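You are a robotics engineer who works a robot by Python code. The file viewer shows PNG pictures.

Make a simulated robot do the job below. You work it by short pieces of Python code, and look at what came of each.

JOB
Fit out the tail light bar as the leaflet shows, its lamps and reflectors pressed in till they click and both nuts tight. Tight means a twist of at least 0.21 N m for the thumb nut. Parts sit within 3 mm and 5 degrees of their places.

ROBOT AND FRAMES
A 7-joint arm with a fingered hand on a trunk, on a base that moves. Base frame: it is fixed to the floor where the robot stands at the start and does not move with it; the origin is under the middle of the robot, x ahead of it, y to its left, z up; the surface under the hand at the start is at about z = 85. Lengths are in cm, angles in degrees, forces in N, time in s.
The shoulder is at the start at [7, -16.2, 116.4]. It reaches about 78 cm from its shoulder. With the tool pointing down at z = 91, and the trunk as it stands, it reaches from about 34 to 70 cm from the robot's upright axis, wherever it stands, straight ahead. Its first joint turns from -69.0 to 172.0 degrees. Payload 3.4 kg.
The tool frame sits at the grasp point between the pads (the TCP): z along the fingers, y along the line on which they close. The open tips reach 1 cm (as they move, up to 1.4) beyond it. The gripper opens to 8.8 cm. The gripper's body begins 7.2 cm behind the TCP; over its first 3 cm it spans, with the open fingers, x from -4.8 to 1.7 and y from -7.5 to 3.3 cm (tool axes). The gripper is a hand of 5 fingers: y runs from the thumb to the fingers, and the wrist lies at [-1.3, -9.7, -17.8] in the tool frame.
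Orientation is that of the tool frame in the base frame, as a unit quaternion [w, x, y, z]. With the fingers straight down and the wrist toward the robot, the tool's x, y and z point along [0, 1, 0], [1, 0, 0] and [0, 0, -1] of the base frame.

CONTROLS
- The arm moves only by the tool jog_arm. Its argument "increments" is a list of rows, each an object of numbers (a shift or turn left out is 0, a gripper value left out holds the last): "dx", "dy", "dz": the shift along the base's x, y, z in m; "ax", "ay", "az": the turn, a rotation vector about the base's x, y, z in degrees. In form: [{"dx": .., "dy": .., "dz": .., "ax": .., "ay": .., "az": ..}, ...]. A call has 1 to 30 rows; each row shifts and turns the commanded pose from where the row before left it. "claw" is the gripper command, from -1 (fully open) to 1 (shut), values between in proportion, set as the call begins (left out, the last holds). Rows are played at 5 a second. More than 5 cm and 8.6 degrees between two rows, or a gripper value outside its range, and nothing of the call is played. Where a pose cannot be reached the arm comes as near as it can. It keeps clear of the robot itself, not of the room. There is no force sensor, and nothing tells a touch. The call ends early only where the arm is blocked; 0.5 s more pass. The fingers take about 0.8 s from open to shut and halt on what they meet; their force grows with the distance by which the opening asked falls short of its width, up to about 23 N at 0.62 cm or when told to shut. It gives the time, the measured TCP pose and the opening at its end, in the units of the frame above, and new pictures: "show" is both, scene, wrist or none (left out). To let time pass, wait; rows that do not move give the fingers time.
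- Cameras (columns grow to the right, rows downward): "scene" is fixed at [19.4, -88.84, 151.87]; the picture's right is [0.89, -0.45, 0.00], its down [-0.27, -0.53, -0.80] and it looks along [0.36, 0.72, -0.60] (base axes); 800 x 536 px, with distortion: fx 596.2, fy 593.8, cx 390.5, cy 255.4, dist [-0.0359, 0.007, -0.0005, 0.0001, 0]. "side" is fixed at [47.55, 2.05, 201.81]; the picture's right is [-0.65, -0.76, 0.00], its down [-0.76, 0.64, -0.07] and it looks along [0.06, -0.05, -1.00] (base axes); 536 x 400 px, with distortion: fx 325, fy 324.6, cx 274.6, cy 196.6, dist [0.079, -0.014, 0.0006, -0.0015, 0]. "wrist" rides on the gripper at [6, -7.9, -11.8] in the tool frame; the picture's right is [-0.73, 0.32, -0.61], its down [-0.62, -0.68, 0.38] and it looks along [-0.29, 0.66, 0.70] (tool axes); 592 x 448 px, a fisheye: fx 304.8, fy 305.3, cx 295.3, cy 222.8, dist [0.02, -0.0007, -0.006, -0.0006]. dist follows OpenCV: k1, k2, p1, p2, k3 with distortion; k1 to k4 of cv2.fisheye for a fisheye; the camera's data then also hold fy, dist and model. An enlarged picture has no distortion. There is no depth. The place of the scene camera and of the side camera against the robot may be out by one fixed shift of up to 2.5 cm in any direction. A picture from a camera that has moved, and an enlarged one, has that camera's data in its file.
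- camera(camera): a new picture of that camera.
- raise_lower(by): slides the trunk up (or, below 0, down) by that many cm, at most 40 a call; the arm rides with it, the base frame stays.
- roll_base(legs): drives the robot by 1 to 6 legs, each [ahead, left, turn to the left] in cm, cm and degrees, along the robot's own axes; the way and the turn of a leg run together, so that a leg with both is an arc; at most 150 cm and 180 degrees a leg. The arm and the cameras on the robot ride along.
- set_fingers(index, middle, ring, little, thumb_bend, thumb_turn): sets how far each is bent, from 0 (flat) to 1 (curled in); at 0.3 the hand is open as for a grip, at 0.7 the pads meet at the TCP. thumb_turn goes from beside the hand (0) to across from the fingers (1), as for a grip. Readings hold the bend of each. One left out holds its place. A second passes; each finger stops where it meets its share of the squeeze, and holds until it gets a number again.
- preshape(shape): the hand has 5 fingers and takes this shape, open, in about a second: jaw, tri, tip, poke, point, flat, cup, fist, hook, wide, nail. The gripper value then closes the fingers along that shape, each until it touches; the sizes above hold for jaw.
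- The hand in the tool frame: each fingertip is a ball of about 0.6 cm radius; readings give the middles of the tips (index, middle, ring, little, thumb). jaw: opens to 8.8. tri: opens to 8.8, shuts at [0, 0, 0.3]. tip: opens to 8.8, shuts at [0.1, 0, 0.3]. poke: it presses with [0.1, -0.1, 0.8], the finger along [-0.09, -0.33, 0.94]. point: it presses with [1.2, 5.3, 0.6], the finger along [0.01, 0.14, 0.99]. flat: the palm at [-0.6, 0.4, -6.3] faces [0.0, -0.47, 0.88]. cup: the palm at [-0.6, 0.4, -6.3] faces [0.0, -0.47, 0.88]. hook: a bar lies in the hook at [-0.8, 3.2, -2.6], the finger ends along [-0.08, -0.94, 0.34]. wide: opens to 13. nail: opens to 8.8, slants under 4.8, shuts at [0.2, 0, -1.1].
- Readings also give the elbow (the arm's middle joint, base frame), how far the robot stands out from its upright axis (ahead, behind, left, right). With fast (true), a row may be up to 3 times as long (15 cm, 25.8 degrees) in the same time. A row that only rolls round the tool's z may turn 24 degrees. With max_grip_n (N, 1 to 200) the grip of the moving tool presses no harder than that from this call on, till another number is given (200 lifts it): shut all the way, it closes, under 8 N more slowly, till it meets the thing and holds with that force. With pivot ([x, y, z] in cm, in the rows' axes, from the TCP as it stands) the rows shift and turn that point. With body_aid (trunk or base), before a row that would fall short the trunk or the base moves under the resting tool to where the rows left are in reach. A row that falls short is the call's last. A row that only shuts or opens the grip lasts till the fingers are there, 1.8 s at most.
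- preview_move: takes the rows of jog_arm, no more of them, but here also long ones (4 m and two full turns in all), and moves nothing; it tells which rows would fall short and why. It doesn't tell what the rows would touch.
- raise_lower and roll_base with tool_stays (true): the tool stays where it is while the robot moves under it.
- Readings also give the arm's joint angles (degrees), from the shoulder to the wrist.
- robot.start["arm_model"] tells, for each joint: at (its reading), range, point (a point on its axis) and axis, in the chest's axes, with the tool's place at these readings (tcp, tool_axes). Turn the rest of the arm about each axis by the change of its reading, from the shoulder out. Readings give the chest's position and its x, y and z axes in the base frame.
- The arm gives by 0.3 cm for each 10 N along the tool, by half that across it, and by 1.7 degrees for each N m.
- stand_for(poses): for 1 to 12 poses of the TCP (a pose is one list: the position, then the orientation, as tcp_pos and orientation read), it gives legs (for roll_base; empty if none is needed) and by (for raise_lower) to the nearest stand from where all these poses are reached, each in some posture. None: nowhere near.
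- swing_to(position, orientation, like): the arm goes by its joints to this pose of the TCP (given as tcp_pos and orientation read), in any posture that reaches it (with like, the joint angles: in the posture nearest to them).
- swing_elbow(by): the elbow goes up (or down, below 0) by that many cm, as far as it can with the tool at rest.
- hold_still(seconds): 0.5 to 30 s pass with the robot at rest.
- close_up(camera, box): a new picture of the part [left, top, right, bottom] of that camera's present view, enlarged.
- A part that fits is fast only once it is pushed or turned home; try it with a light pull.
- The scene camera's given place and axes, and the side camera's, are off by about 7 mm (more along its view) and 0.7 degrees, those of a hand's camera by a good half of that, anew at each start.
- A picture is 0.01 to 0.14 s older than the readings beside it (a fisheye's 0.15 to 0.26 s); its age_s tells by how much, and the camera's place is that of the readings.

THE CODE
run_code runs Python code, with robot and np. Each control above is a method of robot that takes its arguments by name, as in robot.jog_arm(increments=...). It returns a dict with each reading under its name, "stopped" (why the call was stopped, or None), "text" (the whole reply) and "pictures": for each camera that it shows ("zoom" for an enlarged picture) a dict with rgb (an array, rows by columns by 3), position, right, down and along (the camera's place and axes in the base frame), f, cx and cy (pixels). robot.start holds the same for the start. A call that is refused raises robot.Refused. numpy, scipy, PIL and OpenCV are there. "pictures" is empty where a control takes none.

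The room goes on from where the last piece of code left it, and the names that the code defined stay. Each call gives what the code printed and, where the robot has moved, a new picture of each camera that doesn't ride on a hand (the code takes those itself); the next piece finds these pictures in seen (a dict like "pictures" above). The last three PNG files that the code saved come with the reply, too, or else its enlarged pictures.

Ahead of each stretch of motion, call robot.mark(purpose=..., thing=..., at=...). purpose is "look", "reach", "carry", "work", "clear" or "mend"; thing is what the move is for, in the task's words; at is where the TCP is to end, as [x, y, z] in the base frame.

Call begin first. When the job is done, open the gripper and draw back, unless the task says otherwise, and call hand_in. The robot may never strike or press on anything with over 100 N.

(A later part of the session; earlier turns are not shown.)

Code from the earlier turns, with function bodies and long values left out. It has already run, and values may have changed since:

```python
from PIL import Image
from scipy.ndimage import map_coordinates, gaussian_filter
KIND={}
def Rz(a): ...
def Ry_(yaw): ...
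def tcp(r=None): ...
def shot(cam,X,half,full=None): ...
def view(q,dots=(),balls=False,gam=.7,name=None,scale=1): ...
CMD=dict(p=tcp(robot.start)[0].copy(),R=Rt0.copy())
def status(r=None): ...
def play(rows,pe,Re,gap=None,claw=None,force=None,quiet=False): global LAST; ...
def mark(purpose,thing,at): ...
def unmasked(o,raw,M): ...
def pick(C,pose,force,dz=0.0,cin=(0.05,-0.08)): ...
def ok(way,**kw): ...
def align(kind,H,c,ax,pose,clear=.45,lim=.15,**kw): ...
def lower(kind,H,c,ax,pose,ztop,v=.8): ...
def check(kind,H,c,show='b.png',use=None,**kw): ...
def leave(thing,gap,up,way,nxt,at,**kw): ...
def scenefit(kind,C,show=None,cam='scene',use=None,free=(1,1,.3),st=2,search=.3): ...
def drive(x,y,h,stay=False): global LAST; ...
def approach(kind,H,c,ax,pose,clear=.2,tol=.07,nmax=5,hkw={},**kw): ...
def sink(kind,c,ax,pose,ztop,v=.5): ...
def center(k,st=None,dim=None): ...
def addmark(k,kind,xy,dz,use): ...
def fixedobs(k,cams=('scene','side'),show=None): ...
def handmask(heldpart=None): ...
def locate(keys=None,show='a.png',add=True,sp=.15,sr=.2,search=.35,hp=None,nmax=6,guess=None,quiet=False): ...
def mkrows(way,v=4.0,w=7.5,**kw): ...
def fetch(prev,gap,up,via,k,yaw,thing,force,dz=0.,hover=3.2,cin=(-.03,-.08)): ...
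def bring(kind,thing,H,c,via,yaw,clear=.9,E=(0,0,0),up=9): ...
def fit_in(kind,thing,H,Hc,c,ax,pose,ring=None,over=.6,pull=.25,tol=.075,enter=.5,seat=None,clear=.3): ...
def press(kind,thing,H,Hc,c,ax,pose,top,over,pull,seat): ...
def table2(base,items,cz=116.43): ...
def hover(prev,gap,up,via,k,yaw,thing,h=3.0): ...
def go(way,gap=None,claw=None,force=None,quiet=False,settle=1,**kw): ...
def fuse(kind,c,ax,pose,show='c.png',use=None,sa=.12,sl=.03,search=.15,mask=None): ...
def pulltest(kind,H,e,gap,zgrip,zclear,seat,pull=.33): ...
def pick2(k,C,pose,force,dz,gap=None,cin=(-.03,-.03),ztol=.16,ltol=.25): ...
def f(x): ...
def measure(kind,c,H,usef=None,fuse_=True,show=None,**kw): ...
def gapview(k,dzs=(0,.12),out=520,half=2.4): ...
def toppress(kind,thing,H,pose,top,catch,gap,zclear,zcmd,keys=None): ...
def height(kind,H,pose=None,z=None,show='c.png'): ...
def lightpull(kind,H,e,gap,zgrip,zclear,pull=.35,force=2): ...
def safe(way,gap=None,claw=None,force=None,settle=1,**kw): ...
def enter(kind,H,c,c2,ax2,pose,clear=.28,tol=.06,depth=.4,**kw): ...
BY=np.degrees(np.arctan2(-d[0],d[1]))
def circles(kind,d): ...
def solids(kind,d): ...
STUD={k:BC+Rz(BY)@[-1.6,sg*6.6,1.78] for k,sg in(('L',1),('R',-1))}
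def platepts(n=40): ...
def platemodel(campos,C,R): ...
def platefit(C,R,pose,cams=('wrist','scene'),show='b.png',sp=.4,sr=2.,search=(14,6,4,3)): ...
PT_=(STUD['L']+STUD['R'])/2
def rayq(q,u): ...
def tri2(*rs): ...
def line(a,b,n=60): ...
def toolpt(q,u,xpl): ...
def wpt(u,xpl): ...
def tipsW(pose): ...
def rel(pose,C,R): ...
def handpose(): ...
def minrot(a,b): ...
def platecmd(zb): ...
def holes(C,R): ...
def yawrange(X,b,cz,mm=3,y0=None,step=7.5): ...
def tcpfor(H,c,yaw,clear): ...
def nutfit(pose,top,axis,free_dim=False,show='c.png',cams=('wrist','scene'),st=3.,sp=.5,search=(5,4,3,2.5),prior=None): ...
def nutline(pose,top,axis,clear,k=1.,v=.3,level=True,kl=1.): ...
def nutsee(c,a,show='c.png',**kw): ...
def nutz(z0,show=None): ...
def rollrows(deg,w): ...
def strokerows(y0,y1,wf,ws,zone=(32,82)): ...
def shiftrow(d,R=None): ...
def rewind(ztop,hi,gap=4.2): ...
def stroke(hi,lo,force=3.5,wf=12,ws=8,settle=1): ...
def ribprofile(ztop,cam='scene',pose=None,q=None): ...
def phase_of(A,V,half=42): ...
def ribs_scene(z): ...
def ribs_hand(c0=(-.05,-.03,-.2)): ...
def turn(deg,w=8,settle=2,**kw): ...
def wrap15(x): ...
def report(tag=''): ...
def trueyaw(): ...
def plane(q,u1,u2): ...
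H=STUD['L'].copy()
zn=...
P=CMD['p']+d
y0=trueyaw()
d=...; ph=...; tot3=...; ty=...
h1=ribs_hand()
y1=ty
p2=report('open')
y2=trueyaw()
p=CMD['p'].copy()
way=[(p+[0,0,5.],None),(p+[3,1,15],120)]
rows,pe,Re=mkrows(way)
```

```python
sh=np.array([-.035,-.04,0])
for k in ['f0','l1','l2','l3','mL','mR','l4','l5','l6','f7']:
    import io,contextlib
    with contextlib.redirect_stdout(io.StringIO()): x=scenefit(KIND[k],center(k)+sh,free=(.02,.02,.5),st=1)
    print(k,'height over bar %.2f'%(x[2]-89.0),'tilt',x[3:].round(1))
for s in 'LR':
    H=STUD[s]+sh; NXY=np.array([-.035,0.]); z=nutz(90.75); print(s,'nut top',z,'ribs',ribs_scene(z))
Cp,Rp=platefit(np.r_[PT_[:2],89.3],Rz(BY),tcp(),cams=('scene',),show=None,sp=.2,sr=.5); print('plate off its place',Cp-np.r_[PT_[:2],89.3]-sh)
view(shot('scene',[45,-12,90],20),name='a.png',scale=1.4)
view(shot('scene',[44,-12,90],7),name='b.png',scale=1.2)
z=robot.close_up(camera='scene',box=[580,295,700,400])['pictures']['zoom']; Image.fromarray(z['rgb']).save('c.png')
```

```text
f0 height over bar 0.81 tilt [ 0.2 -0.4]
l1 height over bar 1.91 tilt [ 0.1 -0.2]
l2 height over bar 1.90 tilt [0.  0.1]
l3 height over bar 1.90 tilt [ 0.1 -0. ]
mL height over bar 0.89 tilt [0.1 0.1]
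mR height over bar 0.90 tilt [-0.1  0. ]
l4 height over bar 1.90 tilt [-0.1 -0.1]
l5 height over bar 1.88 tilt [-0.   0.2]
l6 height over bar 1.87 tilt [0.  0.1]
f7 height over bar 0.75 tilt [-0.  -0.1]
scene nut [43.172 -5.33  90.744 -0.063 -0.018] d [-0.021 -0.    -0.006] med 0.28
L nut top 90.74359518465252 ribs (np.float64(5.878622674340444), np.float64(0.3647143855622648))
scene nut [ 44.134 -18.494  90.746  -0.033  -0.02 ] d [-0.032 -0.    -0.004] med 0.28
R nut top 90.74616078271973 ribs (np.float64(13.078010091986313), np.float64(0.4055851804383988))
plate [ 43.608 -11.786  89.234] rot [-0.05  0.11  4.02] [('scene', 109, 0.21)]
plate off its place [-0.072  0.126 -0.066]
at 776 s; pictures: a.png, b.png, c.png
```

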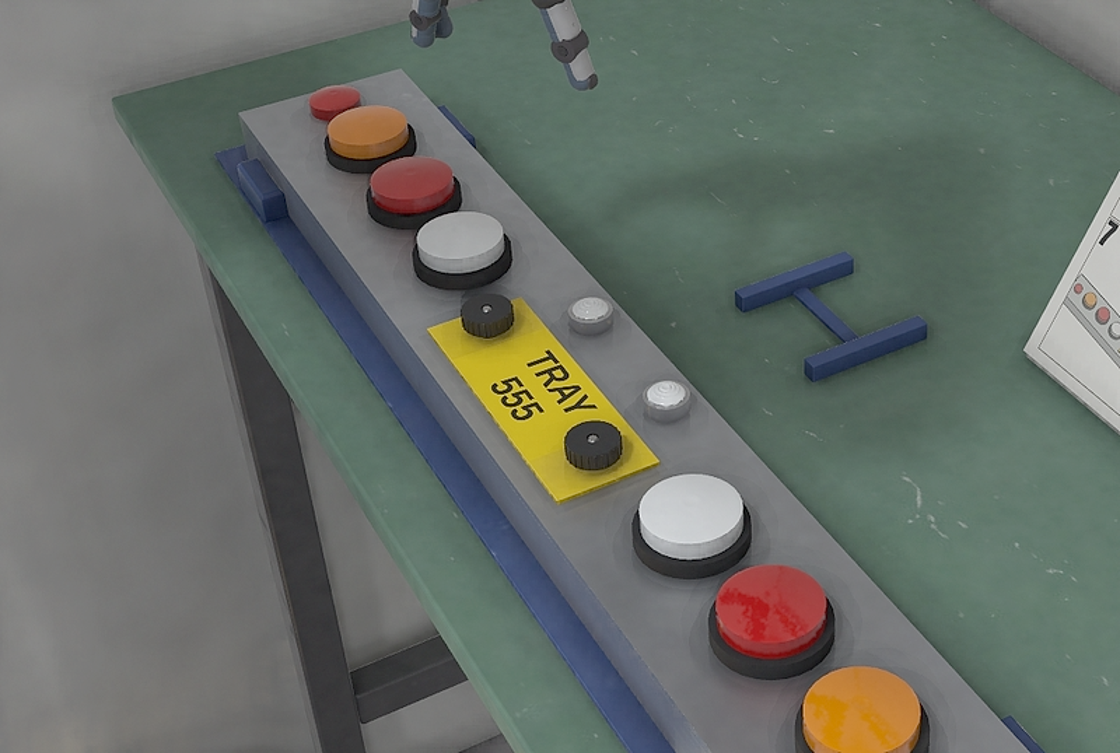

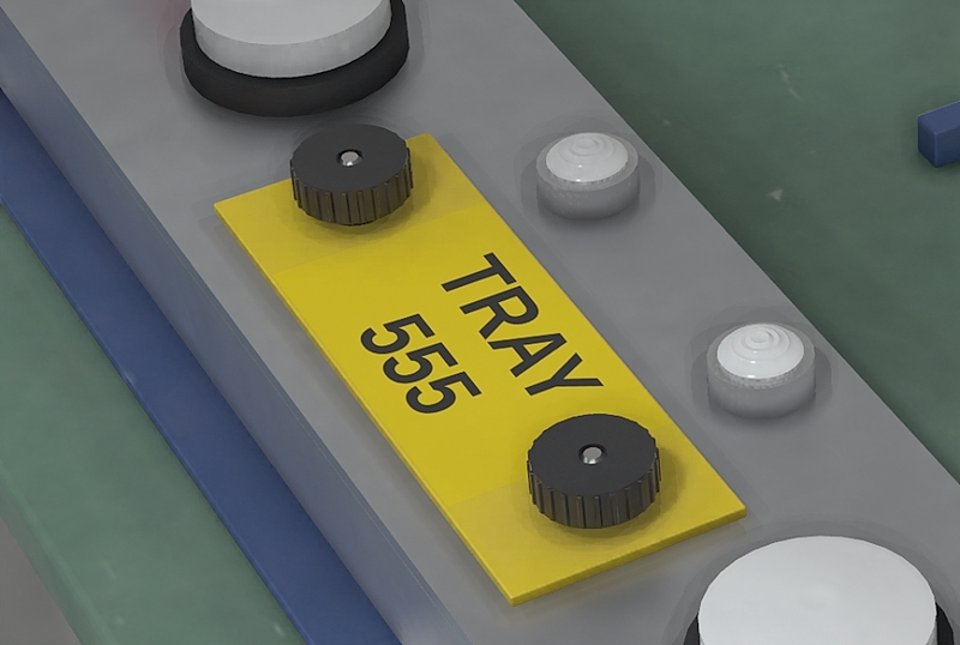

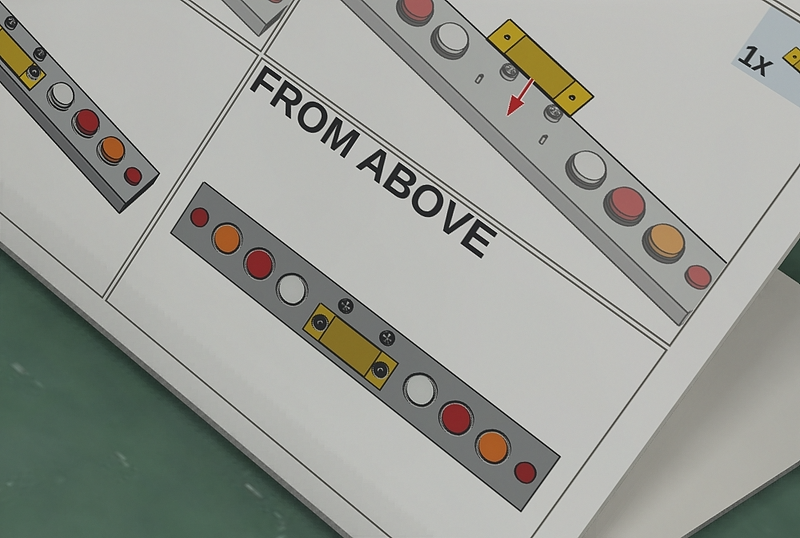

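```python
import time
r1=robot.camera(camera='scene'); a1=r1['pictures']['scene']['rgb'].astype(float); w1=robot.camera(camera='wrist')['pictures']['wrist']['rgb'].astype(float)
time.sleep(2)
r2=robot.camera(camera='scene'); a2=r2['pictures']['scene']['rgb'].astype(float); w2=robot.camera(camera='wrist')['pictures']['wrist']['rgb'].astype(float)
print({k:v for k,v in r1.items() if k not in('pictures','text')}); print({k:v for k,v in r2.items() if k not in('pictures','text')})
D=np.abs(gaussian_filter((a1-a2).mean(2),1.2)); Dw=np.abs(gaussian_filter((w1-w2).mean(2),1.2)); print(D.max(),np.unravel_index(D.argmax(),D.shape),Dw.max(),np.unravel_index(Dw.argmax(),Dw.shape))
Image.fromarray(np.clip(D*20,0,255).astype(np.uint8)).save('a.png'); Image.fromarray(w2.astype(np.uint8)).save('b.png')
for s in 'LR':
    H=STUD[s]+sh; print(s,ribs_scene(90.745))
```

```text
{'stopped': None, 'taken': ''}
{'stopped': None, 'taken': ''}
2.7037139847253435 (np.int64(52), np.int64(308)) 14.922445416233831 (np.int64(315), np.int64(21))
L (np.float64(5.823661211371384), np.float64(0.3666951367842703))
R (np.float64(13.001506128028215), np.float64(0.3993891742053327))
at 782 s; pictures: a.png, b.png
```

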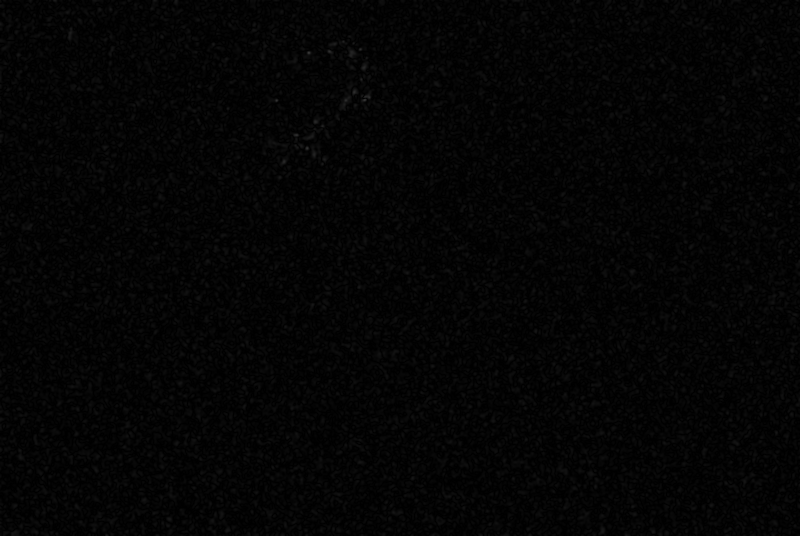

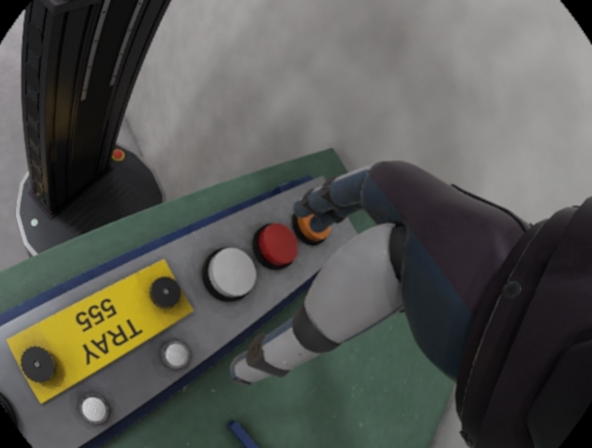

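Request:
hand_in()

```text
Handed in.
```

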